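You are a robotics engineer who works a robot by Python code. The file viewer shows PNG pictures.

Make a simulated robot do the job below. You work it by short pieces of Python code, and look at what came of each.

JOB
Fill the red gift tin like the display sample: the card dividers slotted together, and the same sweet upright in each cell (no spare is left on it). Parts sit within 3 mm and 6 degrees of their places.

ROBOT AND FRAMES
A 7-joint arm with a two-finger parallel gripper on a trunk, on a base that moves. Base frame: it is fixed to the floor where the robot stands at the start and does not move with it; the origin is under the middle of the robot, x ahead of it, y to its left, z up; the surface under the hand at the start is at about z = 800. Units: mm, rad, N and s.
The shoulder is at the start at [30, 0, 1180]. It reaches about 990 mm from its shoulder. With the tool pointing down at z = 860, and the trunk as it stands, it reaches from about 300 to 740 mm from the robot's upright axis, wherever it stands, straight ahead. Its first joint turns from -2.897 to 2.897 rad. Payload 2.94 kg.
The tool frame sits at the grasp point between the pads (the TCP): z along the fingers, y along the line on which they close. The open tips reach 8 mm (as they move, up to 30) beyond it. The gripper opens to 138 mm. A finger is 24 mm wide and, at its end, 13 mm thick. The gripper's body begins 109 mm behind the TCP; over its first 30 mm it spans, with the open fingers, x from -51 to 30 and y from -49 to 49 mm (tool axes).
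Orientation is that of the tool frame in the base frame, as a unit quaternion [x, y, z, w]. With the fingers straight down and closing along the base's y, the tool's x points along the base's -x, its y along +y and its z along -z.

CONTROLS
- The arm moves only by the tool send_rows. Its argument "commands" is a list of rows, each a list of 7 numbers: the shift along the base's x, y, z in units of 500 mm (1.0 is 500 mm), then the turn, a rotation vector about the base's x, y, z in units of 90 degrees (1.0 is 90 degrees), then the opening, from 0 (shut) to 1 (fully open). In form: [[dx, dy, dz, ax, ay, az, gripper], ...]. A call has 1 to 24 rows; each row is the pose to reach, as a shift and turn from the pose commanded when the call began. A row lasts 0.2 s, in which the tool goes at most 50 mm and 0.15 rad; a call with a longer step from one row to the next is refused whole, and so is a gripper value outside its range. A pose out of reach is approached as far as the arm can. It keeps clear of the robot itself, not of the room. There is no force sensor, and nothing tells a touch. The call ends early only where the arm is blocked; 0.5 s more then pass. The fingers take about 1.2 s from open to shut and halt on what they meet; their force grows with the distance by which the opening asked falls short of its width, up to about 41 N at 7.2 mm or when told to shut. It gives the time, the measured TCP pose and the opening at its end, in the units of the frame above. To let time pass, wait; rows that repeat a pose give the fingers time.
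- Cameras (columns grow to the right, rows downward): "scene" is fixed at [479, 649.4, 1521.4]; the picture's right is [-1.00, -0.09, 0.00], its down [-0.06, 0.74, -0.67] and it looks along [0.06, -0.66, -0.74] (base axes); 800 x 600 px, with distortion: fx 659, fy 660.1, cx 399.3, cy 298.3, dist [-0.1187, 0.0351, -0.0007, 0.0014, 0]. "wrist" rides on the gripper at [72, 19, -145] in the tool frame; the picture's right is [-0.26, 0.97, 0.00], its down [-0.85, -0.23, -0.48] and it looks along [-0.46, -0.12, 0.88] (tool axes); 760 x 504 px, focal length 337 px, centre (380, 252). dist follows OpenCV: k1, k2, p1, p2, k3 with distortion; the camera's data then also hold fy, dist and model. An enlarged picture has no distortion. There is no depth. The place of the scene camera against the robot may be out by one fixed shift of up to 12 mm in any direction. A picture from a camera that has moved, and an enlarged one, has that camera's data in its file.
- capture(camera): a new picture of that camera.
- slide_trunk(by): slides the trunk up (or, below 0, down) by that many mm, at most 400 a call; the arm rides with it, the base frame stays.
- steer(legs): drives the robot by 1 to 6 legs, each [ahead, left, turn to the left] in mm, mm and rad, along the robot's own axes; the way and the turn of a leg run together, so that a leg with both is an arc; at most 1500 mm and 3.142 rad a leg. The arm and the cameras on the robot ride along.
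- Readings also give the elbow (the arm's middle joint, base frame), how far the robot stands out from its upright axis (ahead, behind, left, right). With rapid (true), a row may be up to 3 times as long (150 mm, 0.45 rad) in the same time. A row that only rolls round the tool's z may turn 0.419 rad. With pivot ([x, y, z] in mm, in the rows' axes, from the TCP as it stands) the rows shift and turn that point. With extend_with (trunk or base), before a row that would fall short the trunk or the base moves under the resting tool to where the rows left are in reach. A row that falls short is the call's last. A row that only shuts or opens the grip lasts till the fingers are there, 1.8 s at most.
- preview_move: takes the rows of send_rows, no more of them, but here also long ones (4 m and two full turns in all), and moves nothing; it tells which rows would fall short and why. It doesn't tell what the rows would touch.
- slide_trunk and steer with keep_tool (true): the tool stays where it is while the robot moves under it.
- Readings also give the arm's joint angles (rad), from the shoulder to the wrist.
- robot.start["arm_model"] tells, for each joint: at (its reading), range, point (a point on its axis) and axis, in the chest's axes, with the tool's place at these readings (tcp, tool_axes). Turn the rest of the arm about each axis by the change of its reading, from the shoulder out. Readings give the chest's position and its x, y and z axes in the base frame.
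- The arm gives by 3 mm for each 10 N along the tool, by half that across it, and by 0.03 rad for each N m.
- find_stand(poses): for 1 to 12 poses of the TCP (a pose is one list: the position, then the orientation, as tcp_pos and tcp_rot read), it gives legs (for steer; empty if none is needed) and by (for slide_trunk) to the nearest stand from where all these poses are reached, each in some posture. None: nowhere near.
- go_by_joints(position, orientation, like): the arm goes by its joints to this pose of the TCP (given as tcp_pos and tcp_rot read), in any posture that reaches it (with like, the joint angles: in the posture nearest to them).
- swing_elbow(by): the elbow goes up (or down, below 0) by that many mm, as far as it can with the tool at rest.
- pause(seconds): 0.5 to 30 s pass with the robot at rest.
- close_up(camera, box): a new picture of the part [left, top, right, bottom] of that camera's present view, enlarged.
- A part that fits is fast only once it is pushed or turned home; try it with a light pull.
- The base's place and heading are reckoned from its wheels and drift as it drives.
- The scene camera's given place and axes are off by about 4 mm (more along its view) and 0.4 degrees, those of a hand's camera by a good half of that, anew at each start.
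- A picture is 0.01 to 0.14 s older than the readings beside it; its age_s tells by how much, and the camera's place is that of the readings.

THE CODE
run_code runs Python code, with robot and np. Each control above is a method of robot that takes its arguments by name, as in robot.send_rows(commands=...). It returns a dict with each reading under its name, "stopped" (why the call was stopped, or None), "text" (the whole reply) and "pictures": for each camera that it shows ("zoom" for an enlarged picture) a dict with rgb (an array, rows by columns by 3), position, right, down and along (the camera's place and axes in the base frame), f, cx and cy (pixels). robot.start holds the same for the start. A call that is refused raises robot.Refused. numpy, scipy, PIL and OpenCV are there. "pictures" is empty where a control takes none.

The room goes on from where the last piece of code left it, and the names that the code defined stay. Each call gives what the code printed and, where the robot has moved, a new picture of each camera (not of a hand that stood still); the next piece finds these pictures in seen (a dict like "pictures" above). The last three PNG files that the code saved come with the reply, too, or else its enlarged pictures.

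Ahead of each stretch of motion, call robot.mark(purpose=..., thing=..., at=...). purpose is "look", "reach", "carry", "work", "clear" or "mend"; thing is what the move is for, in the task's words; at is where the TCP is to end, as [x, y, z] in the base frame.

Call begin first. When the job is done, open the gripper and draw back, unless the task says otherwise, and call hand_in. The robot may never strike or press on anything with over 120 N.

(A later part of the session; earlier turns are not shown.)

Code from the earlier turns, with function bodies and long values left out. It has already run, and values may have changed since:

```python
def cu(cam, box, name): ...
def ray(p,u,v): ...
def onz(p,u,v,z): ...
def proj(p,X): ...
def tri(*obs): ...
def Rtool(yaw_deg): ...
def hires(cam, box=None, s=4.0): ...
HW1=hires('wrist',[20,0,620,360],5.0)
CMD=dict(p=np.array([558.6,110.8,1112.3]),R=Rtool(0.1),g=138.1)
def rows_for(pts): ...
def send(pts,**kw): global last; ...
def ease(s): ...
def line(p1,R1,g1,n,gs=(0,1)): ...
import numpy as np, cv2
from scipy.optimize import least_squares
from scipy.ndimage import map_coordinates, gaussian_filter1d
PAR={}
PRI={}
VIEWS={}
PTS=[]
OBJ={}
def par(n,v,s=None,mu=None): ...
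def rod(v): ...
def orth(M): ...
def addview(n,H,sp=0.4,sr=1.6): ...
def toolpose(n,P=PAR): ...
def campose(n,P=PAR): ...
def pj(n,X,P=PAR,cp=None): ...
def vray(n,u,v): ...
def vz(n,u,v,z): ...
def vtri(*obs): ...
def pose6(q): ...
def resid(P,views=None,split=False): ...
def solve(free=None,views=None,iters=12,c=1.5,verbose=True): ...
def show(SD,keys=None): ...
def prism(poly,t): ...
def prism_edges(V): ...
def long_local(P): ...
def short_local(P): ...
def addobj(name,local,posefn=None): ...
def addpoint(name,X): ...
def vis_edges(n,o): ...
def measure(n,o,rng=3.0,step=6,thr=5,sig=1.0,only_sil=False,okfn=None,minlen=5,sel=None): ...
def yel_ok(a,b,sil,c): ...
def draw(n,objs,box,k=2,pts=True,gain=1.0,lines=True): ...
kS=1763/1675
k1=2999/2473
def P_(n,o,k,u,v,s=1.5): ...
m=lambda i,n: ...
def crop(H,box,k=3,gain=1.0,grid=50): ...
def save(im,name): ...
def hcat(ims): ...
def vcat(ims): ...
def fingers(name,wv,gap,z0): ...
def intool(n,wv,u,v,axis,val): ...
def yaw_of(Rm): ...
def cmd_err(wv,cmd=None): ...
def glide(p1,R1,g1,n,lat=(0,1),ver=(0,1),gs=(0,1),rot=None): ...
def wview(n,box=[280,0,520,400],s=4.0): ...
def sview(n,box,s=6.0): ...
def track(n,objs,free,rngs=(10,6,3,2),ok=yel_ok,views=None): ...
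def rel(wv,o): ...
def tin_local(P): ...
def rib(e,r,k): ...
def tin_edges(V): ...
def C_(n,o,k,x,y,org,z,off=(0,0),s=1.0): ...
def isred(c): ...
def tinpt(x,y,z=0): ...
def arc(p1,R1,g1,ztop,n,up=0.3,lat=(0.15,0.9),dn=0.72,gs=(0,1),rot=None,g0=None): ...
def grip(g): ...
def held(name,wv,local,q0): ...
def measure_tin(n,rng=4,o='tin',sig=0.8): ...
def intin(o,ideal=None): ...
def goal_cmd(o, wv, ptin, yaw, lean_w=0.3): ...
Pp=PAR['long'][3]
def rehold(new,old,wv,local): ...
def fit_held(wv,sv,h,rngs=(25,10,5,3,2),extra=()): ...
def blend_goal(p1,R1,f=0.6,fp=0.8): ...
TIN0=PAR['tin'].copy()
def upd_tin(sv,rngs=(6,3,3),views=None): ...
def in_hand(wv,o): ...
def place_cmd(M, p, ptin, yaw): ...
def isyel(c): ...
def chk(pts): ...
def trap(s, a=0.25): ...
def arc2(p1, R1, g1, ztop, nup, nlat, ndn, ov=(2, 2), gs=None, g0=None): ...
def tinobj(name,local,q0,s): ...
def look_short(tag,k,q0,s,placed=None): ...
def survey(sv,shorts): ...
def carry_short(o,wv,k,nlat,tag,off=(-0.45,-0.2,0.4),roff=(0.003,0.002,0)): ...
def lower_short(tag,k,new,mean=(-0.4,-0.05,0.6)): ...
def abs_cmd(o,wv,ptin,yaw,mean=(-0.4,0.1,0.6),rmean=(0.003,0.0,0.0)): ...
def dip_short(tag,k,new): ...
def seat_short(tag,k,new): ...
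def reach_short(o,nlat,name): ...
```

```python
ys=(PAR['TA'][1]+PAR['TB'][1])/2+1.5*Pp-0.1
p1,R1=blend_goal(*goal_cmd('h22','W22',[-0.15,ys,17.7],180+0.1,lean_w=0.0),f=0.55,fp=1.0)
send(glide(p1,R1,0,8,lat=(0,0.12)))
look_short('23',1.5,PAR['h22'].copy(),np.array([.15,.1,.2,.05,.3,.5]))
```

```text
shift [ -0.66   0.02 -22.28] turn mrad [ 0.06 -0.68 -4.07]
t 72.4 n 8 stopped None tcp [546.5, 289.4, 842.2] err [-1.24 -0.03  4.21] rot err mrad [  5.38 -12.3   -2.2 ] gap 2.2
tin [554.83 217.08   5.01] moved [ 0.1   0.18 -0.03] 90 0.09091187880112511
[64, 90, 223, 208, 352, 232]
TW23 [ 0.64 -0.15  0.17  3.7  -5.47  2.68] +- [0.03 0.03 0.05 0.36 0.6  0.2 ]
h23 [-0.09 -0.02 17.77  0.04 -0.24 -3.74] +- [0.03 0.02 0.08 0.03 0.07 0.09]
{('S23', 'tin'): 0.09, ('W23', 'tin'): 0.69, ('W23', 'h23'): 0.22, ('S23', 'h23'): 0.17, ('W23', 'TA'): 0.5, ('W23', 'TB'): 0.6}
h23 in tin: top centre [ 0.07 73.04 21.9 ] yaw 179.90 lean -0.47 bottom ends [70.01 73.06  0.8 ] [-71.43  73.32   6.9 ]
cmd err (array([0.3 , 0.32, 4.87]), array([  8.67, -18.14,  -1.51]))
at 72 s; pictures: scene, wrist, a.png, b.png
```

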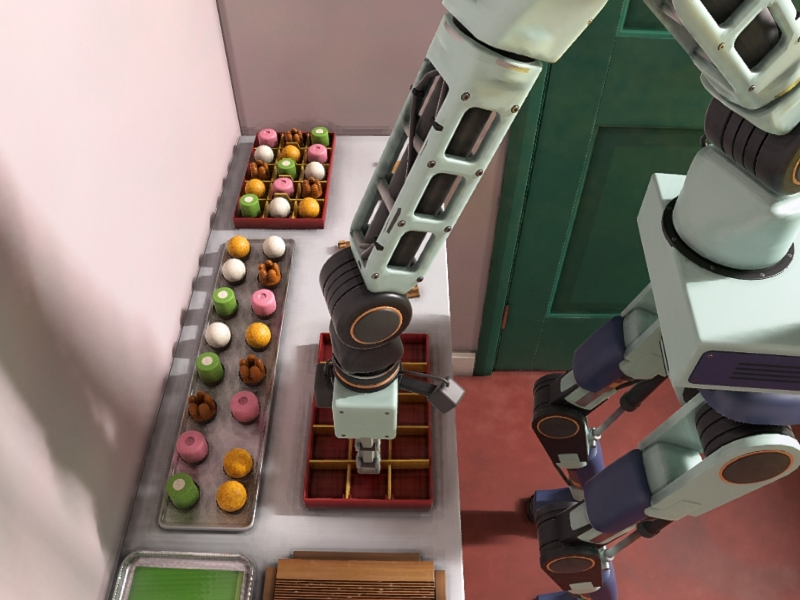

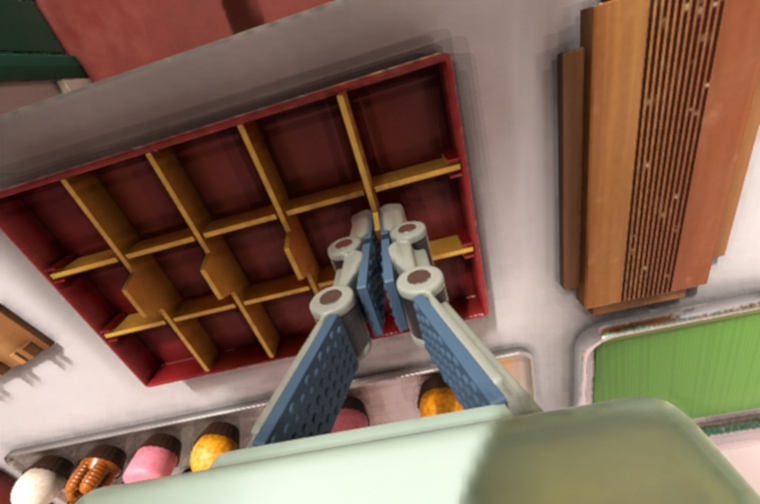

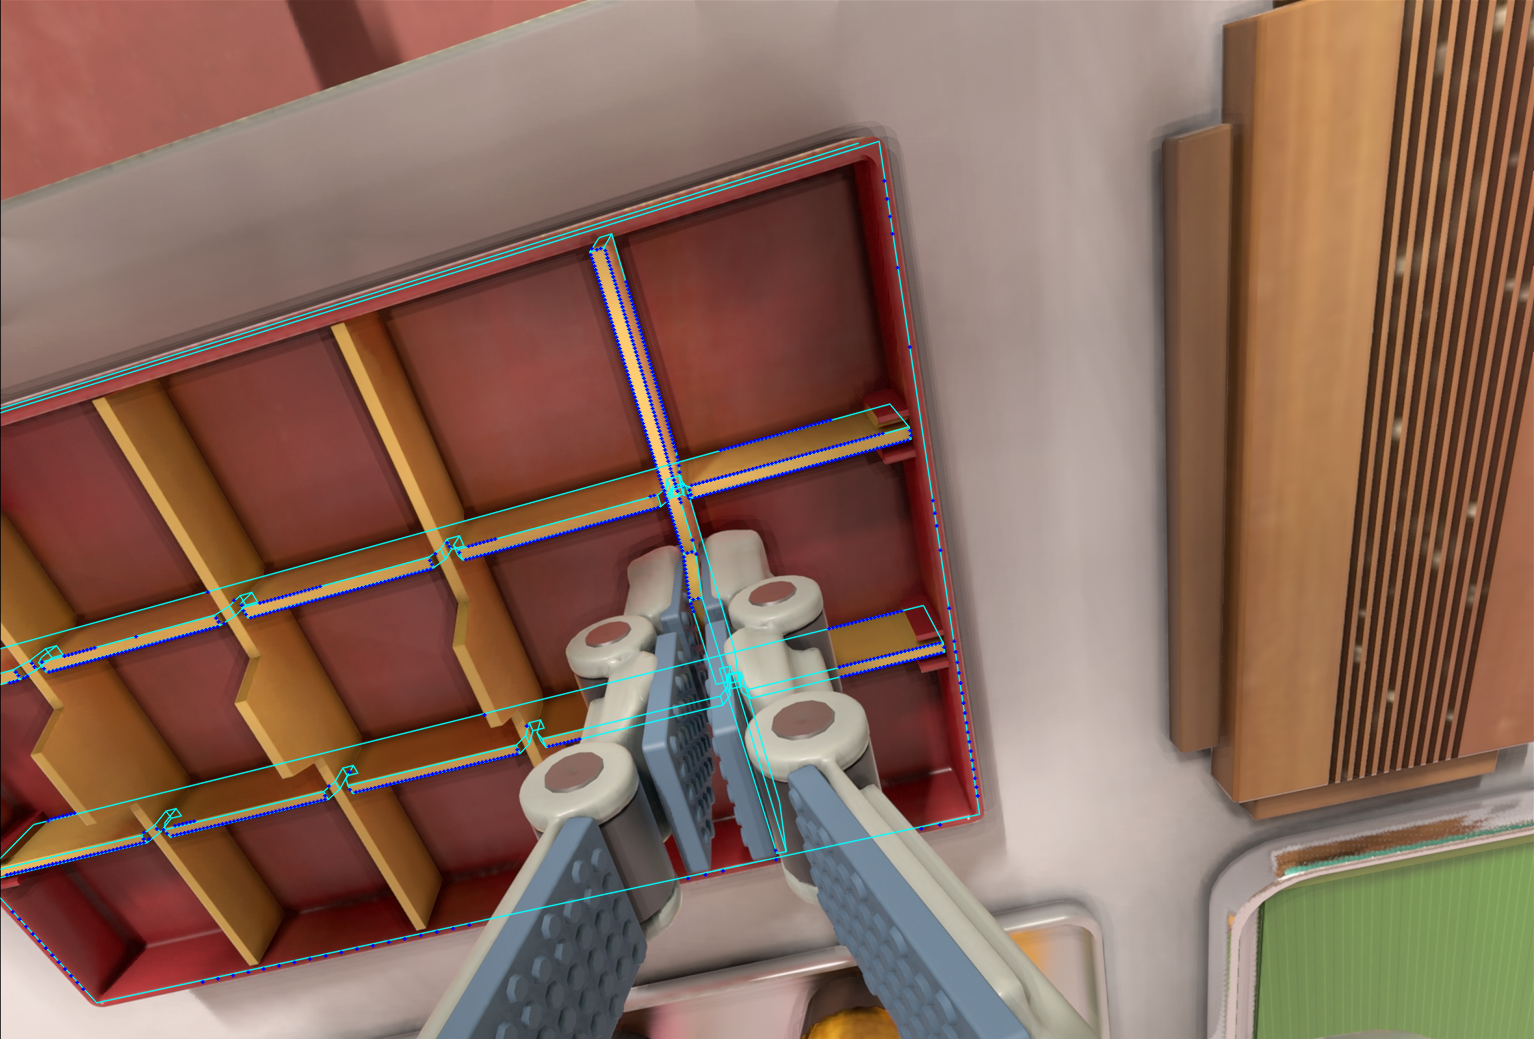

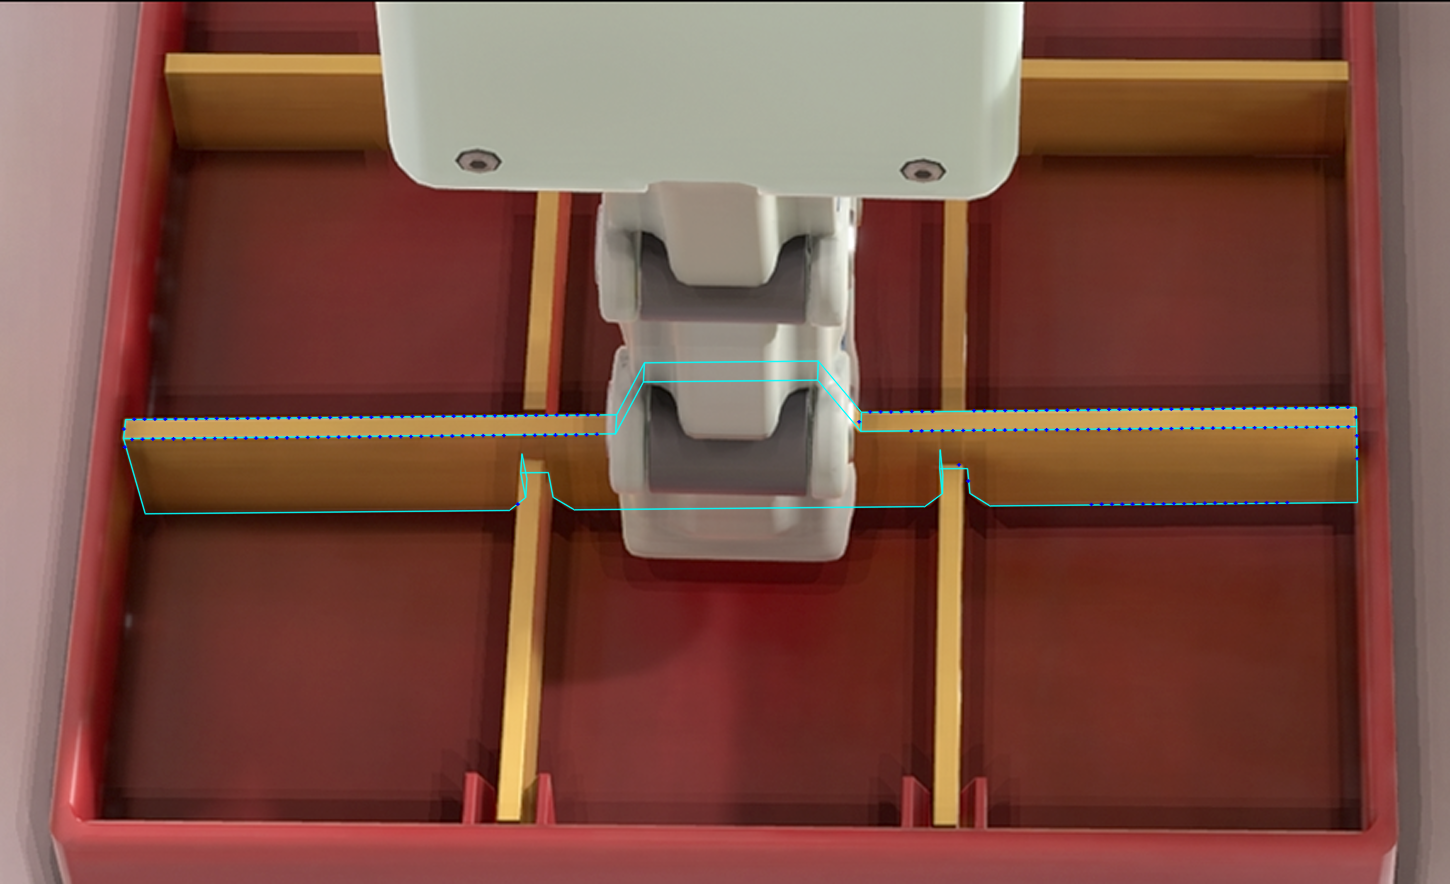

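```python
PRI['h23']=(PAR['h23'].copy(),np.array([1,.3,1,.5,.5,2]))
for rg in (8,4,3,2,2):
    c=[measure_tin('W23',max(rg,3)),measure_tin('S23',3)]
    for n in ('W23','S23'):
        c+=[measure(n,o,min(rg,4),okfn=yel_ok,sig=0.6,only_sil=rg>3) for o in ('h23','TA','TB')]
    SD=solve(free=['TW23','h23','TA','TB'],views=['W23','S23'],c=max(1.5,rg/1.5),iters=5,verbose=False)
print({k[1:]:round(float(np.median(np.abs(v))),2) for k,v in resid(PAR,views=['W23','S23'],split=True).items() if k[0]=='e'})
for o in ('h23','TA','TB'): intin(o)
print(PAR['h23'],cmd_err('W23'))
assert -4.6<PAR['h23'][5]<-3
PAR['h23'][5]+=0.6   # the pads spring back a little
ys=(PAR['TA'][1]+PAR['TB'][1])/2+1.5*Pp
p1,R1=abs_cmd('h23','W23',[0.0,ys,17.9],180.1,mean=(0.3,0.1,1.0),rmean=(0.003,0,0))
print(p1-CMD['p'],(R1*CMD['R'].inv()).as_rotvec()*1000)
robot.mark(purpose='mend',thing='short card divider',at=[float(a) for a in p1])
send(glide(p1,R1,0,5))
look_short('24',1.5,PAR['h23'].copy(),np.array([.5,.1,.5,.1,.3,1]))
```

```text
{('S23', 'tin'): 0.09, ('W23', 'tin'): 0.24, ('W23', 'h23'): 0.23, ('S23', 'h23'): 0.15, ('W23', 'TA'): 0.38, ('W23', 'TB'): 0.36, ('S23', 'TA'): 0.04, ('S23', 'TB'): 0.2}
h23 in tin: top centre [ 0.23 73.   21.81] yaw 179.75 lean -0.35 bottom ends [70.05 72.8   0.3 ] [-71.36  73.43   7.24]
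TA in tin: top centre [-24.11   0.34  18.4 ] yaw 90.15 lean 0.36 bottom ends [ -23.92 -118.86    0.29] [-24.52 119.55   0.38]
TB in tin: top centre [23.92  0.21 18.17] yaw 90.05 lean 0.21 bottom ends [  23.97 -118.98   -0.  ] [ 23.74 119.43   0.22]
[-0.09 -0.04 17.68 -0.01 -0.22 -3.63] (array([0.6 , 0.36, 4.7 ]), array([  6.24, -10.54,  -3.14]))
[-0.6   0.1  -0.23] [  6.77 -48.94   3.34]
t 73.6 n 5 stopped None tcp [545.7, 289.8, 838.5] err [-1.44  0.27  0.74] rot err mrad [ 2.22 -1.21  0.57] gap 2.2
tin [554.86 217.08   5.01] moved [0.03 0.   0.  ] 88 0.07892082368267504
[71, 88, 151, 170, 378, 246]
TW24 [ 1.44 -0.18  0.58 -1.12  5.78 -0.62] +- [0.02 0.02 0.05 0.35 0.57 0.2 ]
h24 [-0.19 -0.09 17.84  0.05 -0.21 -2.55] +- [0.04 0.03 0.1  0.04 0.11 0.1 ]
{('S24', 'tin'): 0.08, ('W24', 'tin'): 0.17, ('W24', 'h24'): 0.33, ('S24', 'h24'): 0.2, ('W24', 'TA'): 0.38, ('W24', 'TB'): 0.42}
h24 in tin: top centre [ 0.02 72.94 18.13] yaw -179.92 lean -0.28 bottom ends [70.84 73.13  0.2 ] [-70.74  72.93  -0.07]
cmd err (array([0.34, 0.19, 1.38]), array([ 1.25,  6.43, -1.43]))
at 74 s; pictures: scene, wrist, a.png, b.png
```

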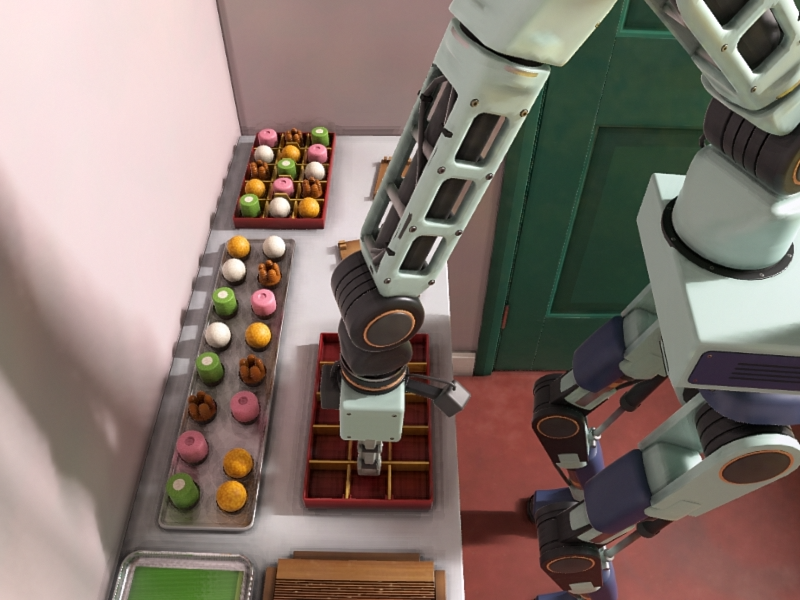

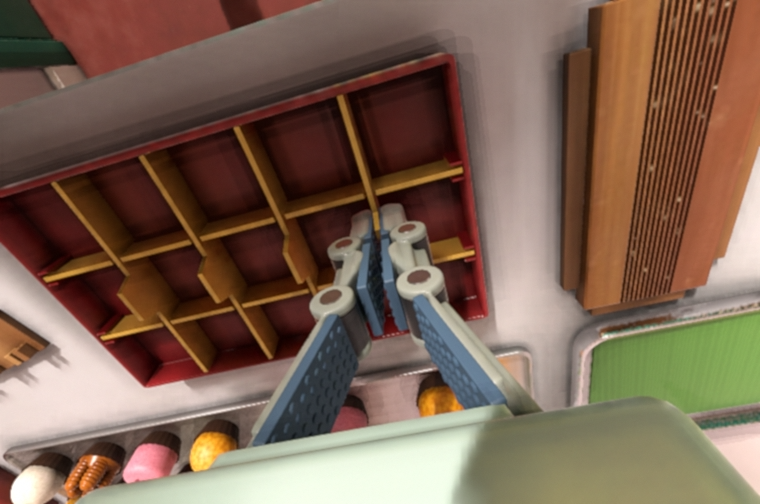

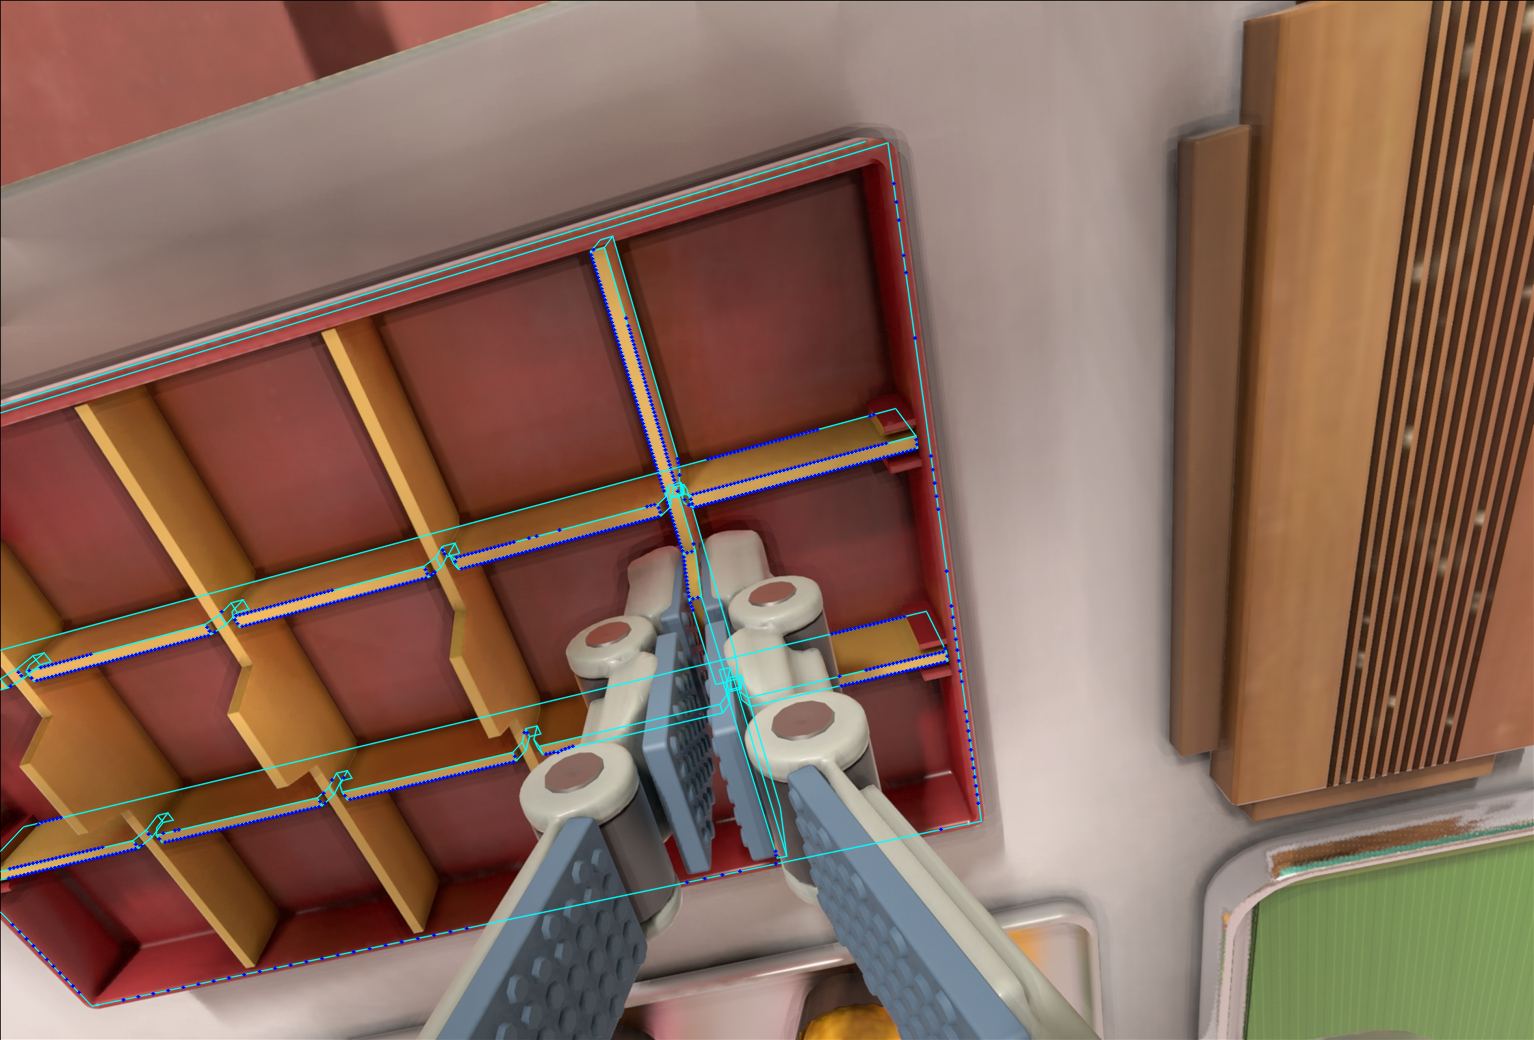

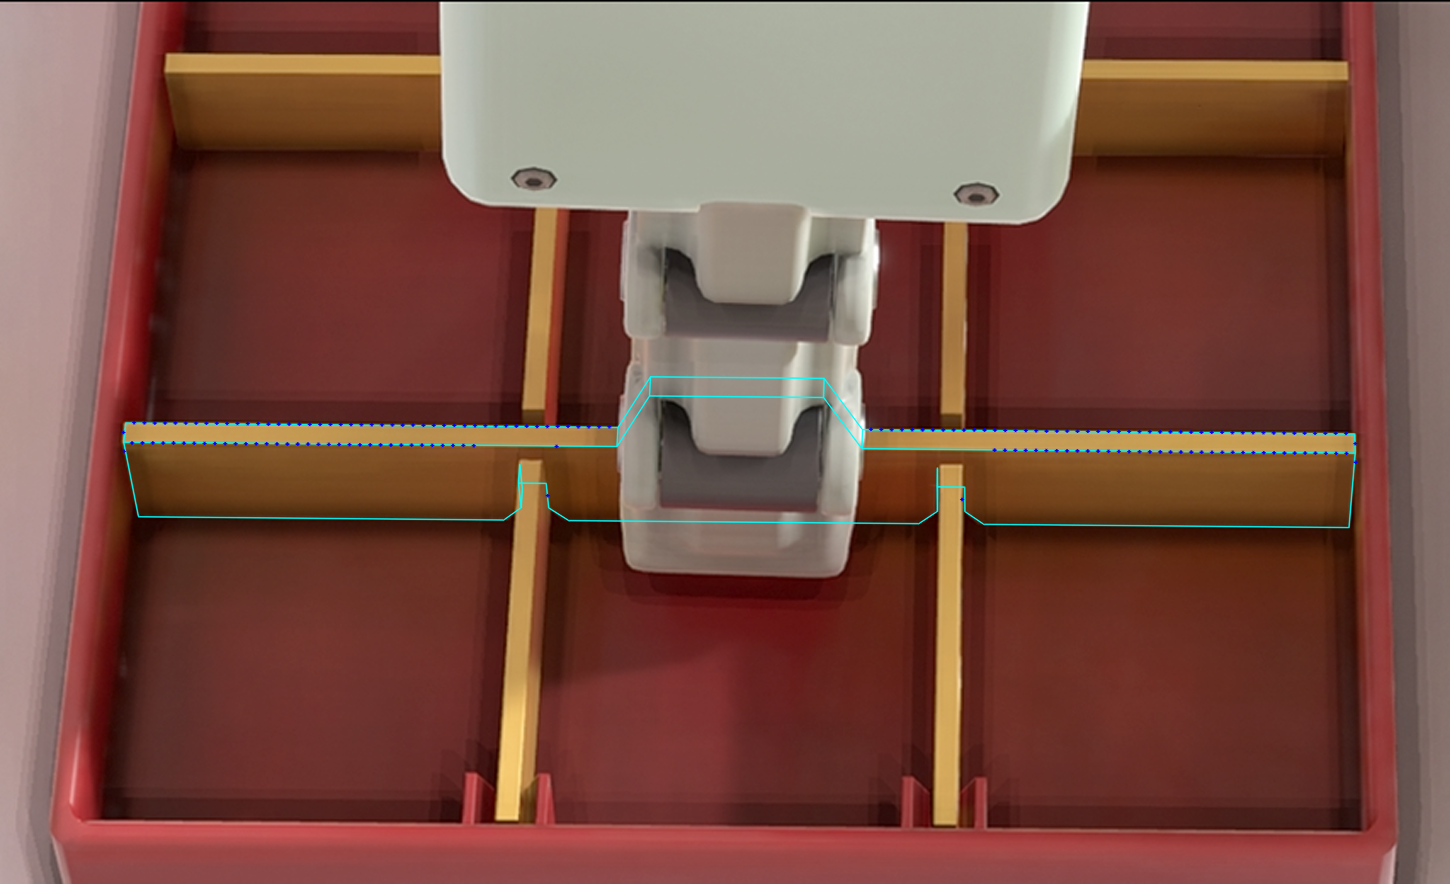

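```python
HT=sview('ST',[150,228,300,535],6.0)
def ring_pts(n,c,r,kind,m=48):
    C,p=campose(n); a=np.linspace(0,2*np.pi,m,endpoint=False); c=np.array(c)
    if kind=='sph':
        d=c-p; L=np.linalg.norm(d); d/=L; e1=np.cross(d,[0,0,1.]); e1/=np.linalg.norm(e1); e2=np.cross(d,e1)
        cc=c-d*r*r/L; rr=r*np.sqrt(1-r*r/L/L)
    else: e1,e2,cc,rr=np.array([1.,0,0]),np.array([0,1.,0]),c,r
    return cc+rr*(np.outer(np.cos(a),e1)+np.outer(np.sin(a),e2))
def ring_meas(n,c,r,kind,rng,thr=4,m=48):
    img=VIEWS[n]['H']['rgb'];hh,ww=img.shape[:2]; q=pj(n,ring_pts(n,c,r,kind,m)); T=np.roll(q,-1,0)-np.roll(q,1,0); T/=np.linalg.norm(T,axis=1)[:,None]
    N=np.c_[T[:,1],-T[:,0]]; N*=np.sign(((q-q.mean(0))*N).sum(1))[:,None]; ts=np.arange(-rng-3,rng+3.01,0.5); out=[]
    for c0,D,nn in zip(q,T,N):
        if not(rng+4<c0[0]<ww-rng-4 and rng+4<c0[1]<hh-rng-4): continue
        g=c0[None,None]+ts[:,None,None]*nn+np.array([-1,0,1])[None,:,None]*D
        prof=np.stack([map_coordinates(img[...,k],[g[...,1],g[...,0]],order=1,output=float).mean(1) for k in range(3)],1)
        gr=np.linalg.norm(gaussian_filter1d(prof,1.5,axis=0,order=1,mode='nearest'),axis=1)*2
        k=np.argmax(np.where(np.abs(ts)<=rng,gr,0))
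        if gr[k]<thr or gr[k]<gr[k-1] or gr[k]<gr[k+1]: continue
        out.append(c0+nn*(ts[k]+0.25*(gr[k-1]-gr[k+1])/(gr[k-1]-2*gr[k]+gr[k+1]-1e-9)))
    return np.array(out).reshape(-1,2)
def ring_res(n,U,c,r,kind):
    C,p=campose(n);H=VIEWS[n]['H']; d=np.c_[(U[:,0]-H['cx'])/H['f'],(U[:,1]-H['cy'])/H['f'],np.ones(len(U))]@C.T; d/=np.linalg.norm(d,axis=1)[:,None]
    if kind=='sph': return np.linalg.norm(np.cross(c-p,d),axis=1)-r
    X=p+d*((c[2]-p[2])/d[:,2])[:,None]; return np.linalg.norm(X[:,:2]-c[:2],axis=1)-r
def ring_fit(views,c,r,kind,rngs=(8,4,3),fixz=False,fixr=False,thr=4):
    x=np.r_[c,r].astype(float); x0=x.copy(); w=np.array([0.05,0.05,100 if fixz else 0.05,100 if fixr else 0.05])
    for rg in rngs:
        Us={n:ring_meas(n,x[:3],x[3],kind,rg,thr) for n in views}
        f=lambda y: np.concatenate([ring_res(n,U,y[:3],y[3],kind) for n,U in Us.items() if len(U)]+[(y-x0)*w])
        s=least_squares(f,x,loss='cauchy',f_scale=0.06*rg); x=s.x
    return x,float(np.median(np.abs(s.fun[:-4]))),len(s.fun)-4
sc=lambda u,v,k:((u+0.5)*k-0.5,(v+0.5)*k-0.5)
init={'o0':('sph',(562,675),(1241,1295)),'w0':('sph',(735,675),(1177,1184)),'w1':('sph',(540,786),(1356,1255)),'w3':('sph',(461,1096),(1664,1165)),'o3':('sph',(657,1096),(1617,1041)),
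'o6':('sph',(553,1714),None),'o7':('sph',(518,1877),None),'g2':('disc',(486,902),(1519,1239)),'g4':('disc',(407,1220),(1826,1146)),'g7':('disc',(259,1823),None),
'p2':('disc',(677,910),(1465,1112)),'p5':('disc',(584,1410),(1953,956)),'p6':('disc',(316,1609),None)}
SW={}
zs={}
for k,(kind,a,b) in init.items():
    if b is not None:
        c=vtri(('S0',*sc(*a,kS)),('W1',*sc(*b,k1)))[0]; vs=['ST','W1','W0']; fz=False
    else:
        c=vz('S0',*sc(*a,kS),np.mean(zs[k[0]])); vs=['ST']; fz=True
    x,e,m_=ring_fit(vs,c,16.8 if kind=='sph' else 6.8,kind,fixz=fz); SW[k]=x; zs.setdefault(k[0],[]).append(x[2]); print(k,x,round(e,2),m_)
im=VIEWS['ST']['H']['rgb'].copy()
for k,x in SW.items():
    for q in pj('ST',ring_pts('ST',x[:3],x[3],init[k][0])): cv2.circle(im,tuple(int(round(a)) for a in q),1,(0,255,255),-1)
save(im,'a.png'); print(im.shape)
```

```text
o0 [796.19 -52.32 822.63  17.33] 0.13 137
w0 [740.43 -57.62 822.68  17.33] 0.14 143
w1 [789.92  -2.65 822.66  17.37] 0.15 136
w3 [779.79 120.95 822.85  17.32] 0.15 143
o3 [724.04 115.62 822.47  17.31] 0.15 140
o6 [703.35 308.2  822.55  17.28] 0.1 47
o7 [700.39 350.37 822.55  17.27] 0.08 48
g2 [785.17  63.09 841.41   6.99] 0.07 144
g4 [774.27 178.67 841.63   6.97] 0.05 144
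g7 [758.02 351.87 841.52   6.9 ] 0.03 48
p2 [729.6   57.86 837.93   5.95] 0.05 135
p5 [713.14 231.17 838.09   5.91] 0.04 144
p6 [763.46 294.16 838.01   5.95] 0.01 48
(1896, 950, 3)
at 74 s; pictures: a.png
```

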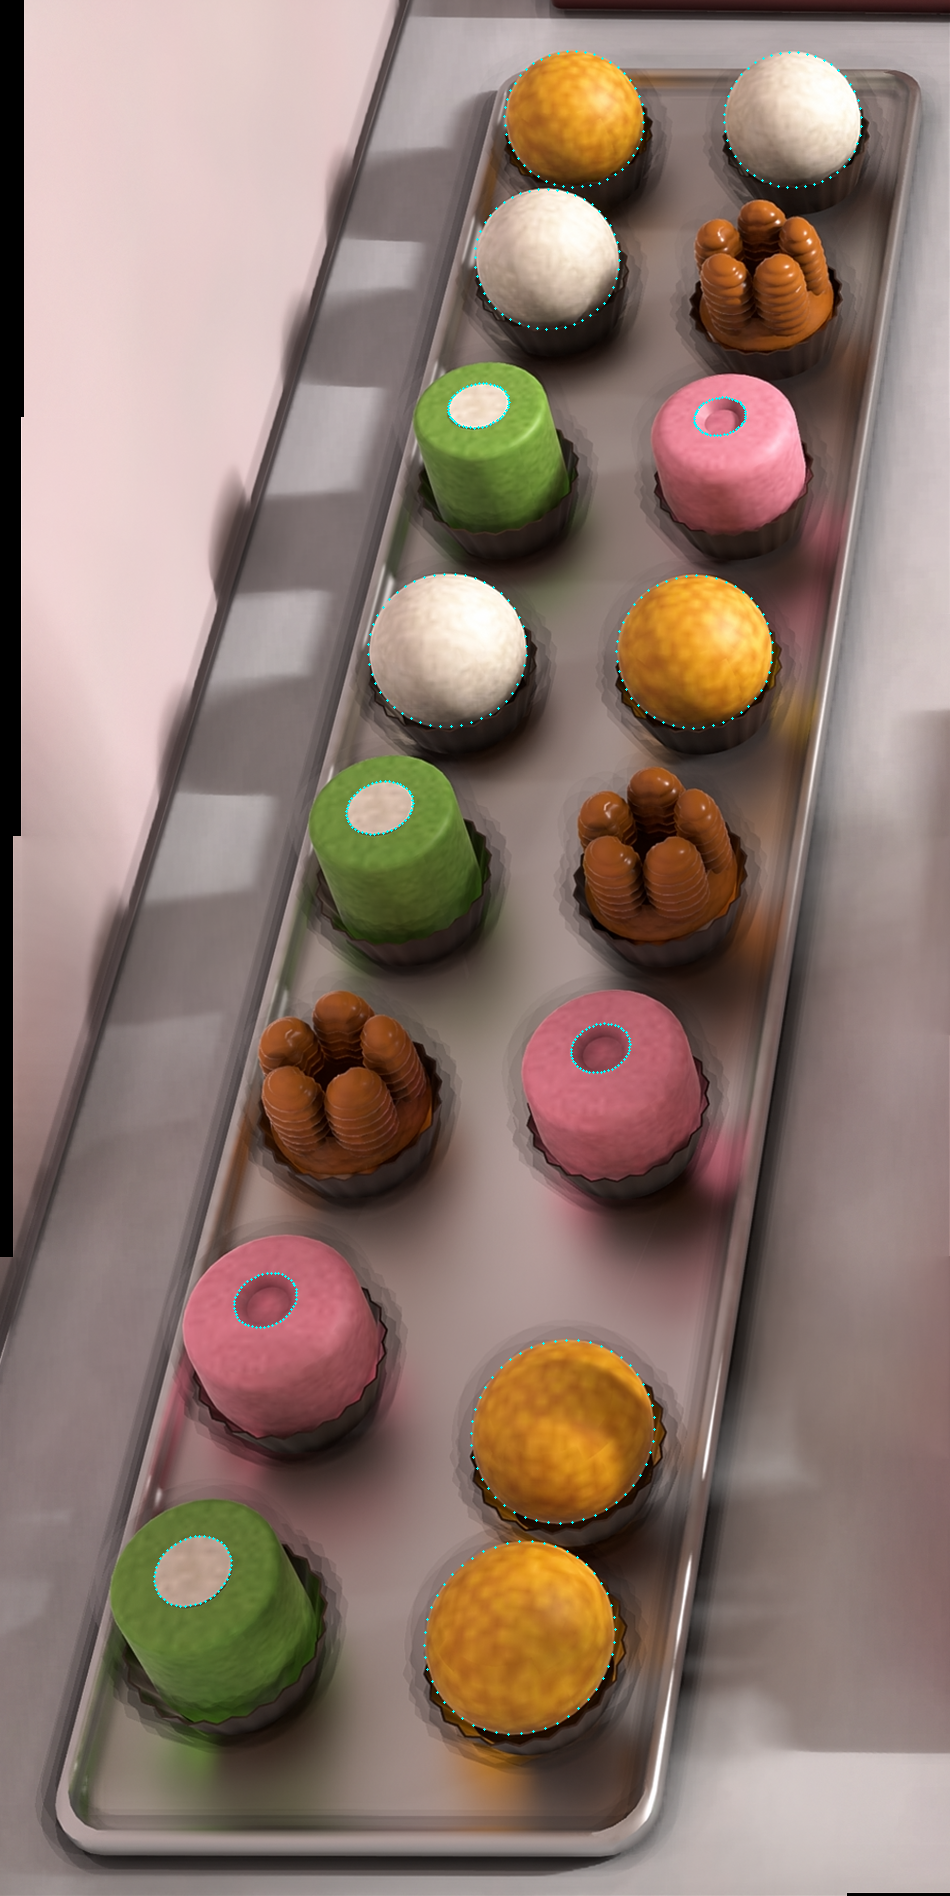

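```python
HP=sview('SP',[225,118,345,232],6.0)
cur=PAR['tin'].copy()
par('smp',[762,-249,TIN0[2],6.5,0,0],[20,20,0.001,5,1e-4,1e-4]); addobj('smp',tin_local); OBJ['smp']['edges']=tin_edges
PTS.append(('S0','smp',7,*sc(974,543,kS),3)); PTS.append(('S0','smp',6,*sc(536,538,kS),3)); PTS.append(('S0','smp',4,*sc(1024,130,kS),3))
solve(free=['smp'],views=['S0'],c=30,verbose=False)
for rg in (8,4,3):
    c=measure_tin('SP',rg,o='smp'); solve(free=['smp'],views=['SP'],verbose=False,c=max(1.5,rg/2))
print('sample tin',PAR['smp'],c)
Rs,ts_=pose6(PAR['smp'])
layout=[['g','w','b','w','o'],None,None]
LAY={(1,-2):'p',(0,-2):'b',(-1,-2):'g',(1,-1):'w',(0,-1):'o',(-1,-1):'p',(1,0):'b',(0,0):'g',(-1,0):'w',(1,1):'o',(0,1):'p',(-1,1):'b',(1,2):'g',(0,2):'w',(-1,2):'o'}
ZT={'o':822.6,'w':822.7,'g':841.5,'p':838.0}; im=HP['rgb'].copy()
for (i,j),k in LAY.items():
    if k=='b': continue
    c=Rs@np.array([i*Pp,j*Pp,0])+ts_; c[2]=ZT[k]; kind='sph' if k in 'ow' else 'disc'
    vs=['SP']+(['W0'] if (i,j) not in [(-1,-2),(1,-2)] else ['W1'] if i<0 else ['W0'])
    x,e,m_=ring_fit(vs,c,{'g':6.95,'p':5.95}.get(k,17.3),kind,rngs=(6,3,2))
    print((i,j),k,'off',Rs.T@(x[:3]-c),round(x[3],2),round(e,2))
    for q in pj('SP',ring_pts('SP',x[:3],x[3],kind)): cv2.circle(im,tuple(int(round(a)) for a in q),1,(0,255,255),-1)
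save(cv2.resize(im,None,fx=1.6,fy=1.6,interpolation=cv2.INTER_CUBIC),'a.png')
for u,v in [(400,15),(212,560),(90,950),(10,1240)]: print('table back edge',vz('ST',u,v,799.7))
for u,v in [(100,85),(72,160),(90,355)]: print('dark box',intool('S1','W1',u,v,0,-51))
save(hcat([crop(HT,[660,180,870,400],3,1.3),crop(HT,[550,750,770,990],3,1.3),crop(HT,[230,975,460,1215],3,1.3)]),'b.png')
save(hcat([crop(HW1,[1520,1290,1690,1470],3.5,1.3),crop(HW1,[2070,1105,2240,1290],3.5,1.3),crop(HW1,[2305,1205,2480,1385],3.5,1.3)]),'c.png')
```

```text
sample tin [ 760.08 -245.42  803.2     4.8     0.     -0.  ] 160
(1, -2) p off [ 0.28 -0.23  0.01] 5.93 0.05
(-1, -2) g off [-0.04 -0.45 -0.08] 6.93 0.07
(1, -1) w off [ 0.22 -0.17  0.24] 17.36 0.15
(0, -1) o off [ 0.23 -0.3   0.57] 17.19 0.11
(-1, -1) p off [ 0.12 -0.17  0.05] 5.94 0.03
(0, 0) g off [ 0.03 -0.35 -0.13] 6.99 0.07
(-1, 0) w off [ 0.05 -0.13  0.46] 17.24 0.12
(1, 1) o off [0.16 0.02 0.54] 17.3 0.11
(0, 1) p off [ 0.24 -0.16 -0.04] 5.95 0.03
(1, 2) g off [ 0.21 -0.31 -0.24] 6.98 0.08
(0, 2) w off [ 0.26 -0.1   0.16] 17.34 0.11
(-1, 2) o off [ 0.14 -0.12  0.33] 17.3 0.12
table back edge [ 863.97 -110.55  799.7 ]
table back edge [853.24  82.14 799.7 ]
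table back edge [844.27 193.69 799.7 ]
table back edge [836.25 265.64 799.7 ]
dark box [ -51.    -15.89 -153.26]
dark box [ -51.     10.58 -152.47]
dark box [ -51.     12.13 -117.89]
at 74 s; pictures: a.png, b.png, c.png
```

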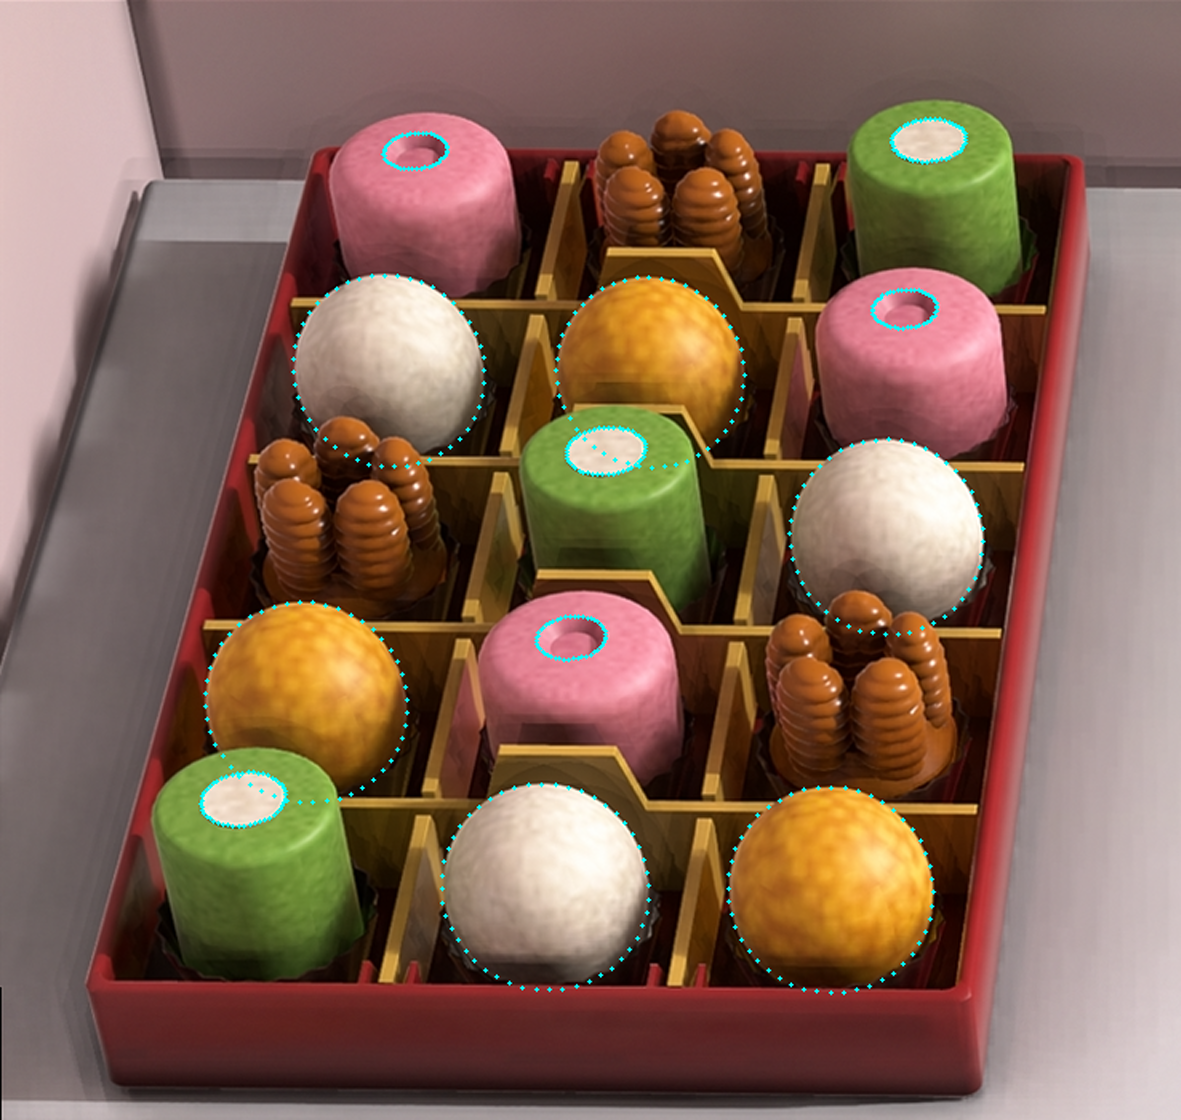

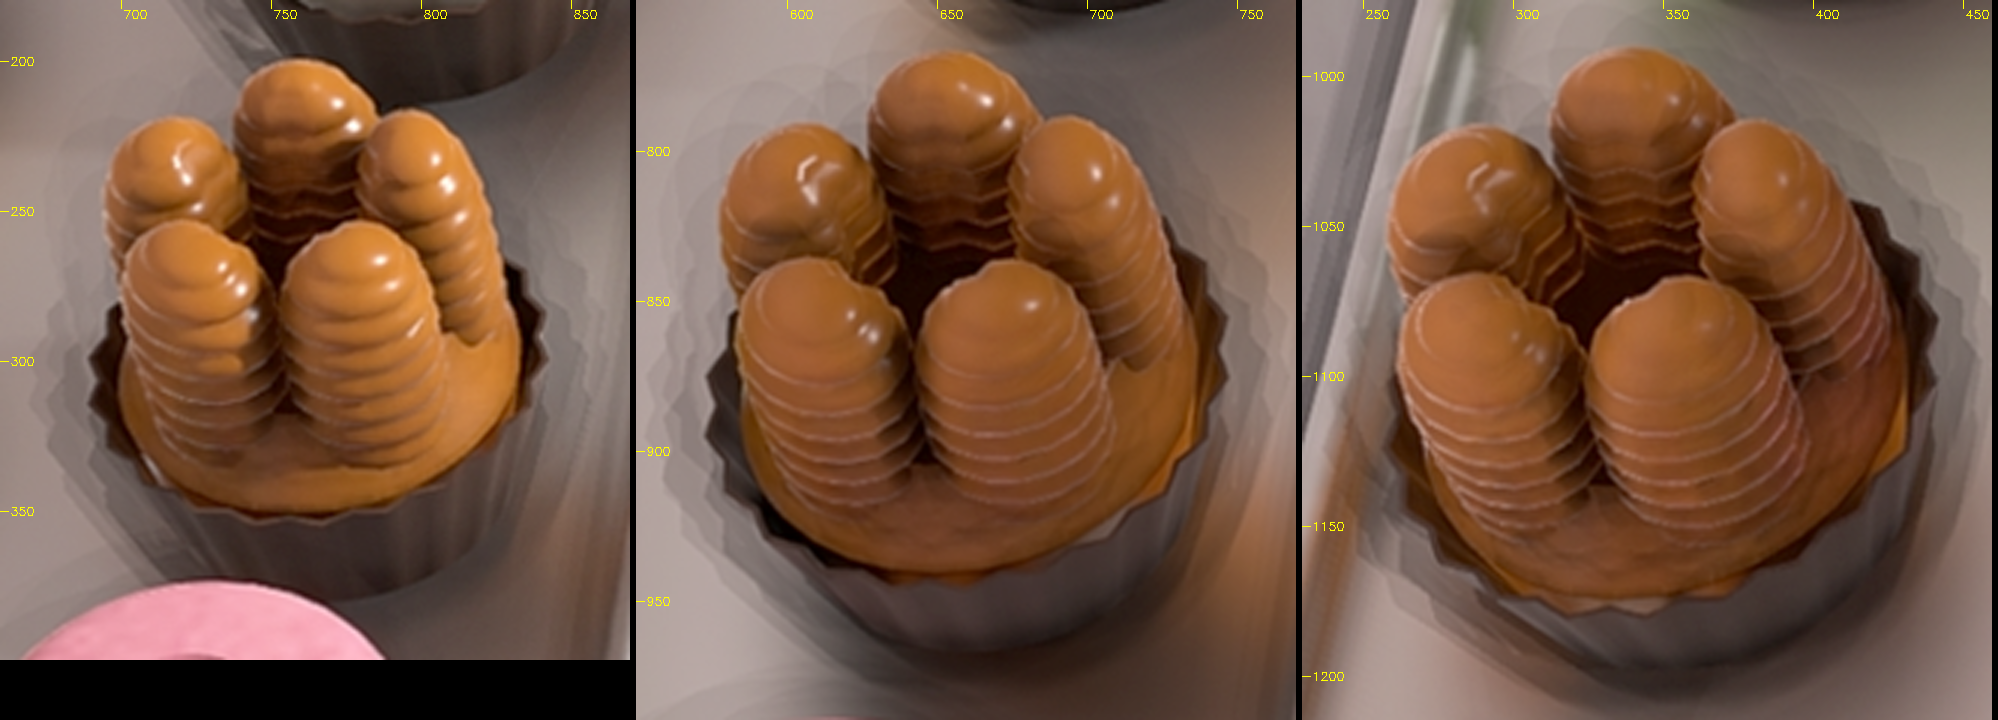

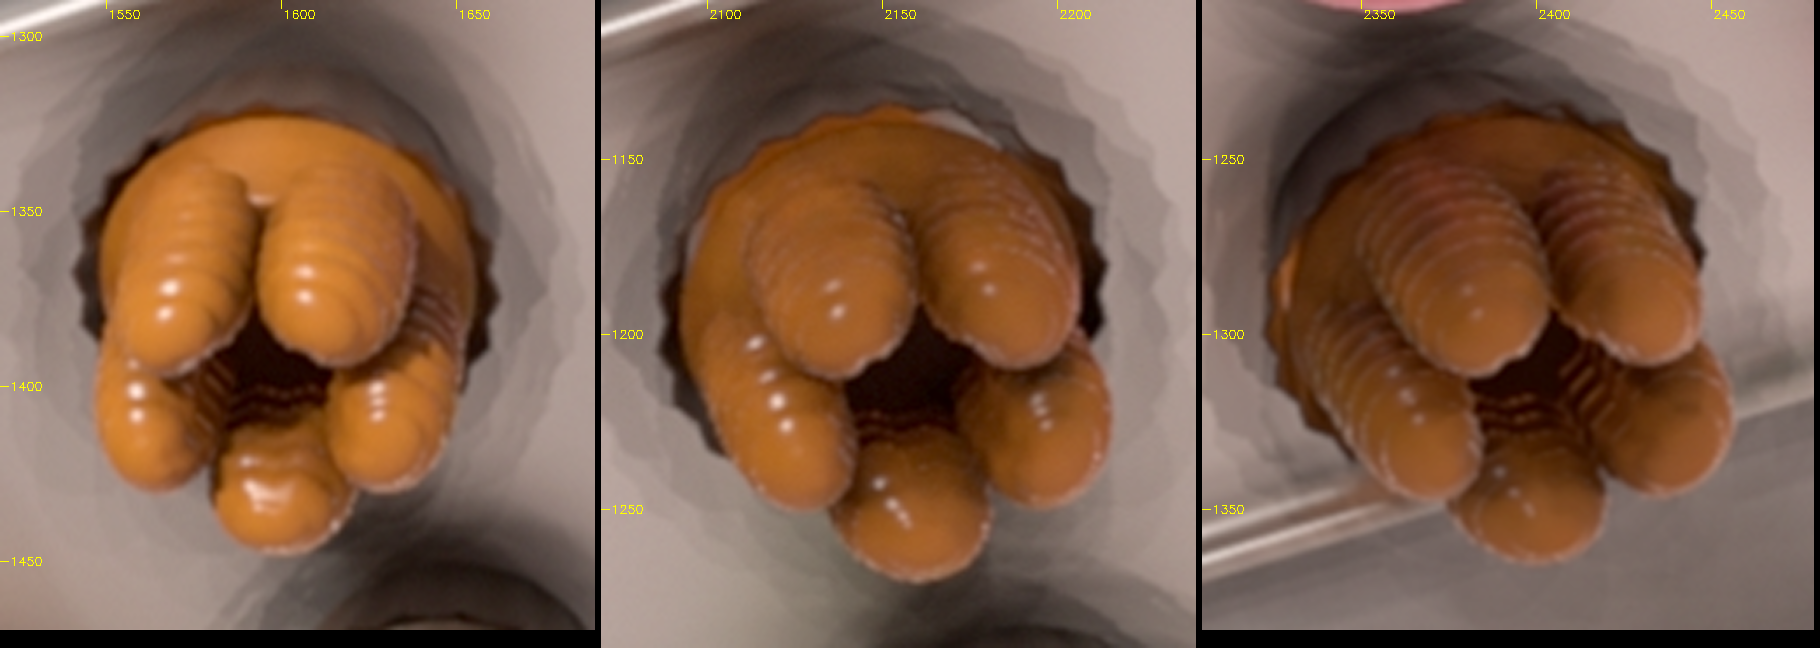

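```python
cv=lambda q,org,z,off=0:(org[0]+(q[0]-off+0.5)/z-0.5,org[1]+(q[1]+0.5)/z-0.5)
BR={'b1':([cv(q,(660,180),3) for q in [(300,108),(172,168),(182,272),(362,274),(415,158)]],[cv(q,(1520,1290),3.5) for q in [(155,442),(277,503),(385,440),(335,315),(170,325)]]),
'b4':([cv(q,(550,750),3,636) for q in [(940,108),(796,182),(808,318),(1010,322),(1068,170)]],[cv(q,(2070,1105),3.5,601) for q in [(803,460),(915,530),(1042,455),(1025,315),(845,325)]]),
'b5':([cv(q,(230,975),3,1302) for q in [(1630,106),(1470,190),(1476,336),(1682,342),(1758,178)]],[cv(q,(2305,1205),3.5,1202) for q in [(1428,448),(1537,512),(1665,443),(1648,315),(1485,322)]])}
def lobes(x): 
    a=np.radians(x[4]+72*np.arange(5)); return np.c_[x[0]+x[3]*np.cos(a),x[1]+x[3]*np.sin(a),np.full(5,x[2])]
for k,(a,b) in BR.items():
    c=vtri(('ST',*np.mean(a,0)),('W1',*np.mean(b,0)))[0]
    s=least_squares(lambda x:np.r_[(pj('ST',lobes(x))-a).ravel(),(pj('W1',lobes(x))-b).ravel()],np.r_[c,10,-85]); SW[k]=s.x; print(k,s.x,np.abs(s.fun).max())
zb=np.mean([SW[k][2] for k in BR])
for nm,ps in {'(0,-2)':[(680,138),(622,157),(633,195),(703,195),(730,155)],'(1,0)':[(345,445),(285,465),(293,508),(368,509),(395,463)],'(-1,1)':[(858,618),(800,642),(808,687),(885,688),(910,638)]}.items():
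    a=[cv(q,(0,0),1.6) for q in ps]; c=vz('SP',*np.mean(a,0),zb)
    s=least_squares(lambda x:(pj('SP',lobes(np.r_[x[:2],zb,x[2:]]))-a).ravel(),np.r_[c[:2],10,-85]); print('sample',nm,Rs.T@(np.r_[s.x[:2],803]-ts_),s.x[2:])
im=HT['rgb'].copy()
def ring(im,n,c,z,r,col,m=60):
    for q in pj(n,ring_pts(n,[c[0],c[1],z],r,'disc',m)): cv2.circle(im,tuple(int(round(a*16)) for a in q),12,col,-1,cv2.LINE_AA,4)
for k,x in SW.items():
    ring(im,'ST',x,815.5,18.5,(0,255,255)); ring(im,'ST',x,803.2,15,(255,255,0),30)
    if k[0]=='g': ring(im,'ST',x,840,15.5,(255,0,255))
    if k[0]=='p': ring(im,'ST',x,833,17,(0,0,255))
    if k[0]=='b': ring(im,'ST',x,824,15,(0,0,255))
save(cv2.resize(im[730:1480,150:790],None,fx=2.2,fy=2.2,interpolation=cv2.INTER_CUBIC),'a.png')
```

```text
b1 [734.9    0.17 836.18  10.77 -83.89] 3.8918131429446703
b4 [718.61 173.37 836.45  10.7  -83.81] 5.356753915992499
b5 [768.74 236.27 836.38  10.64 -83.82] 4.1304265458516625
sample (0,-2) [ -0.16 -94.82  -0.2 ] [ 10.79 -84.52]
sample (1,0) [48.32  1.75 -0.2 ] [ 10.61 -83.95]
sample (-1,1) [-48.54  50.13  -0.2 ] [ 10.54 -84.8 ]
at 74 s; pictures: a.png
```

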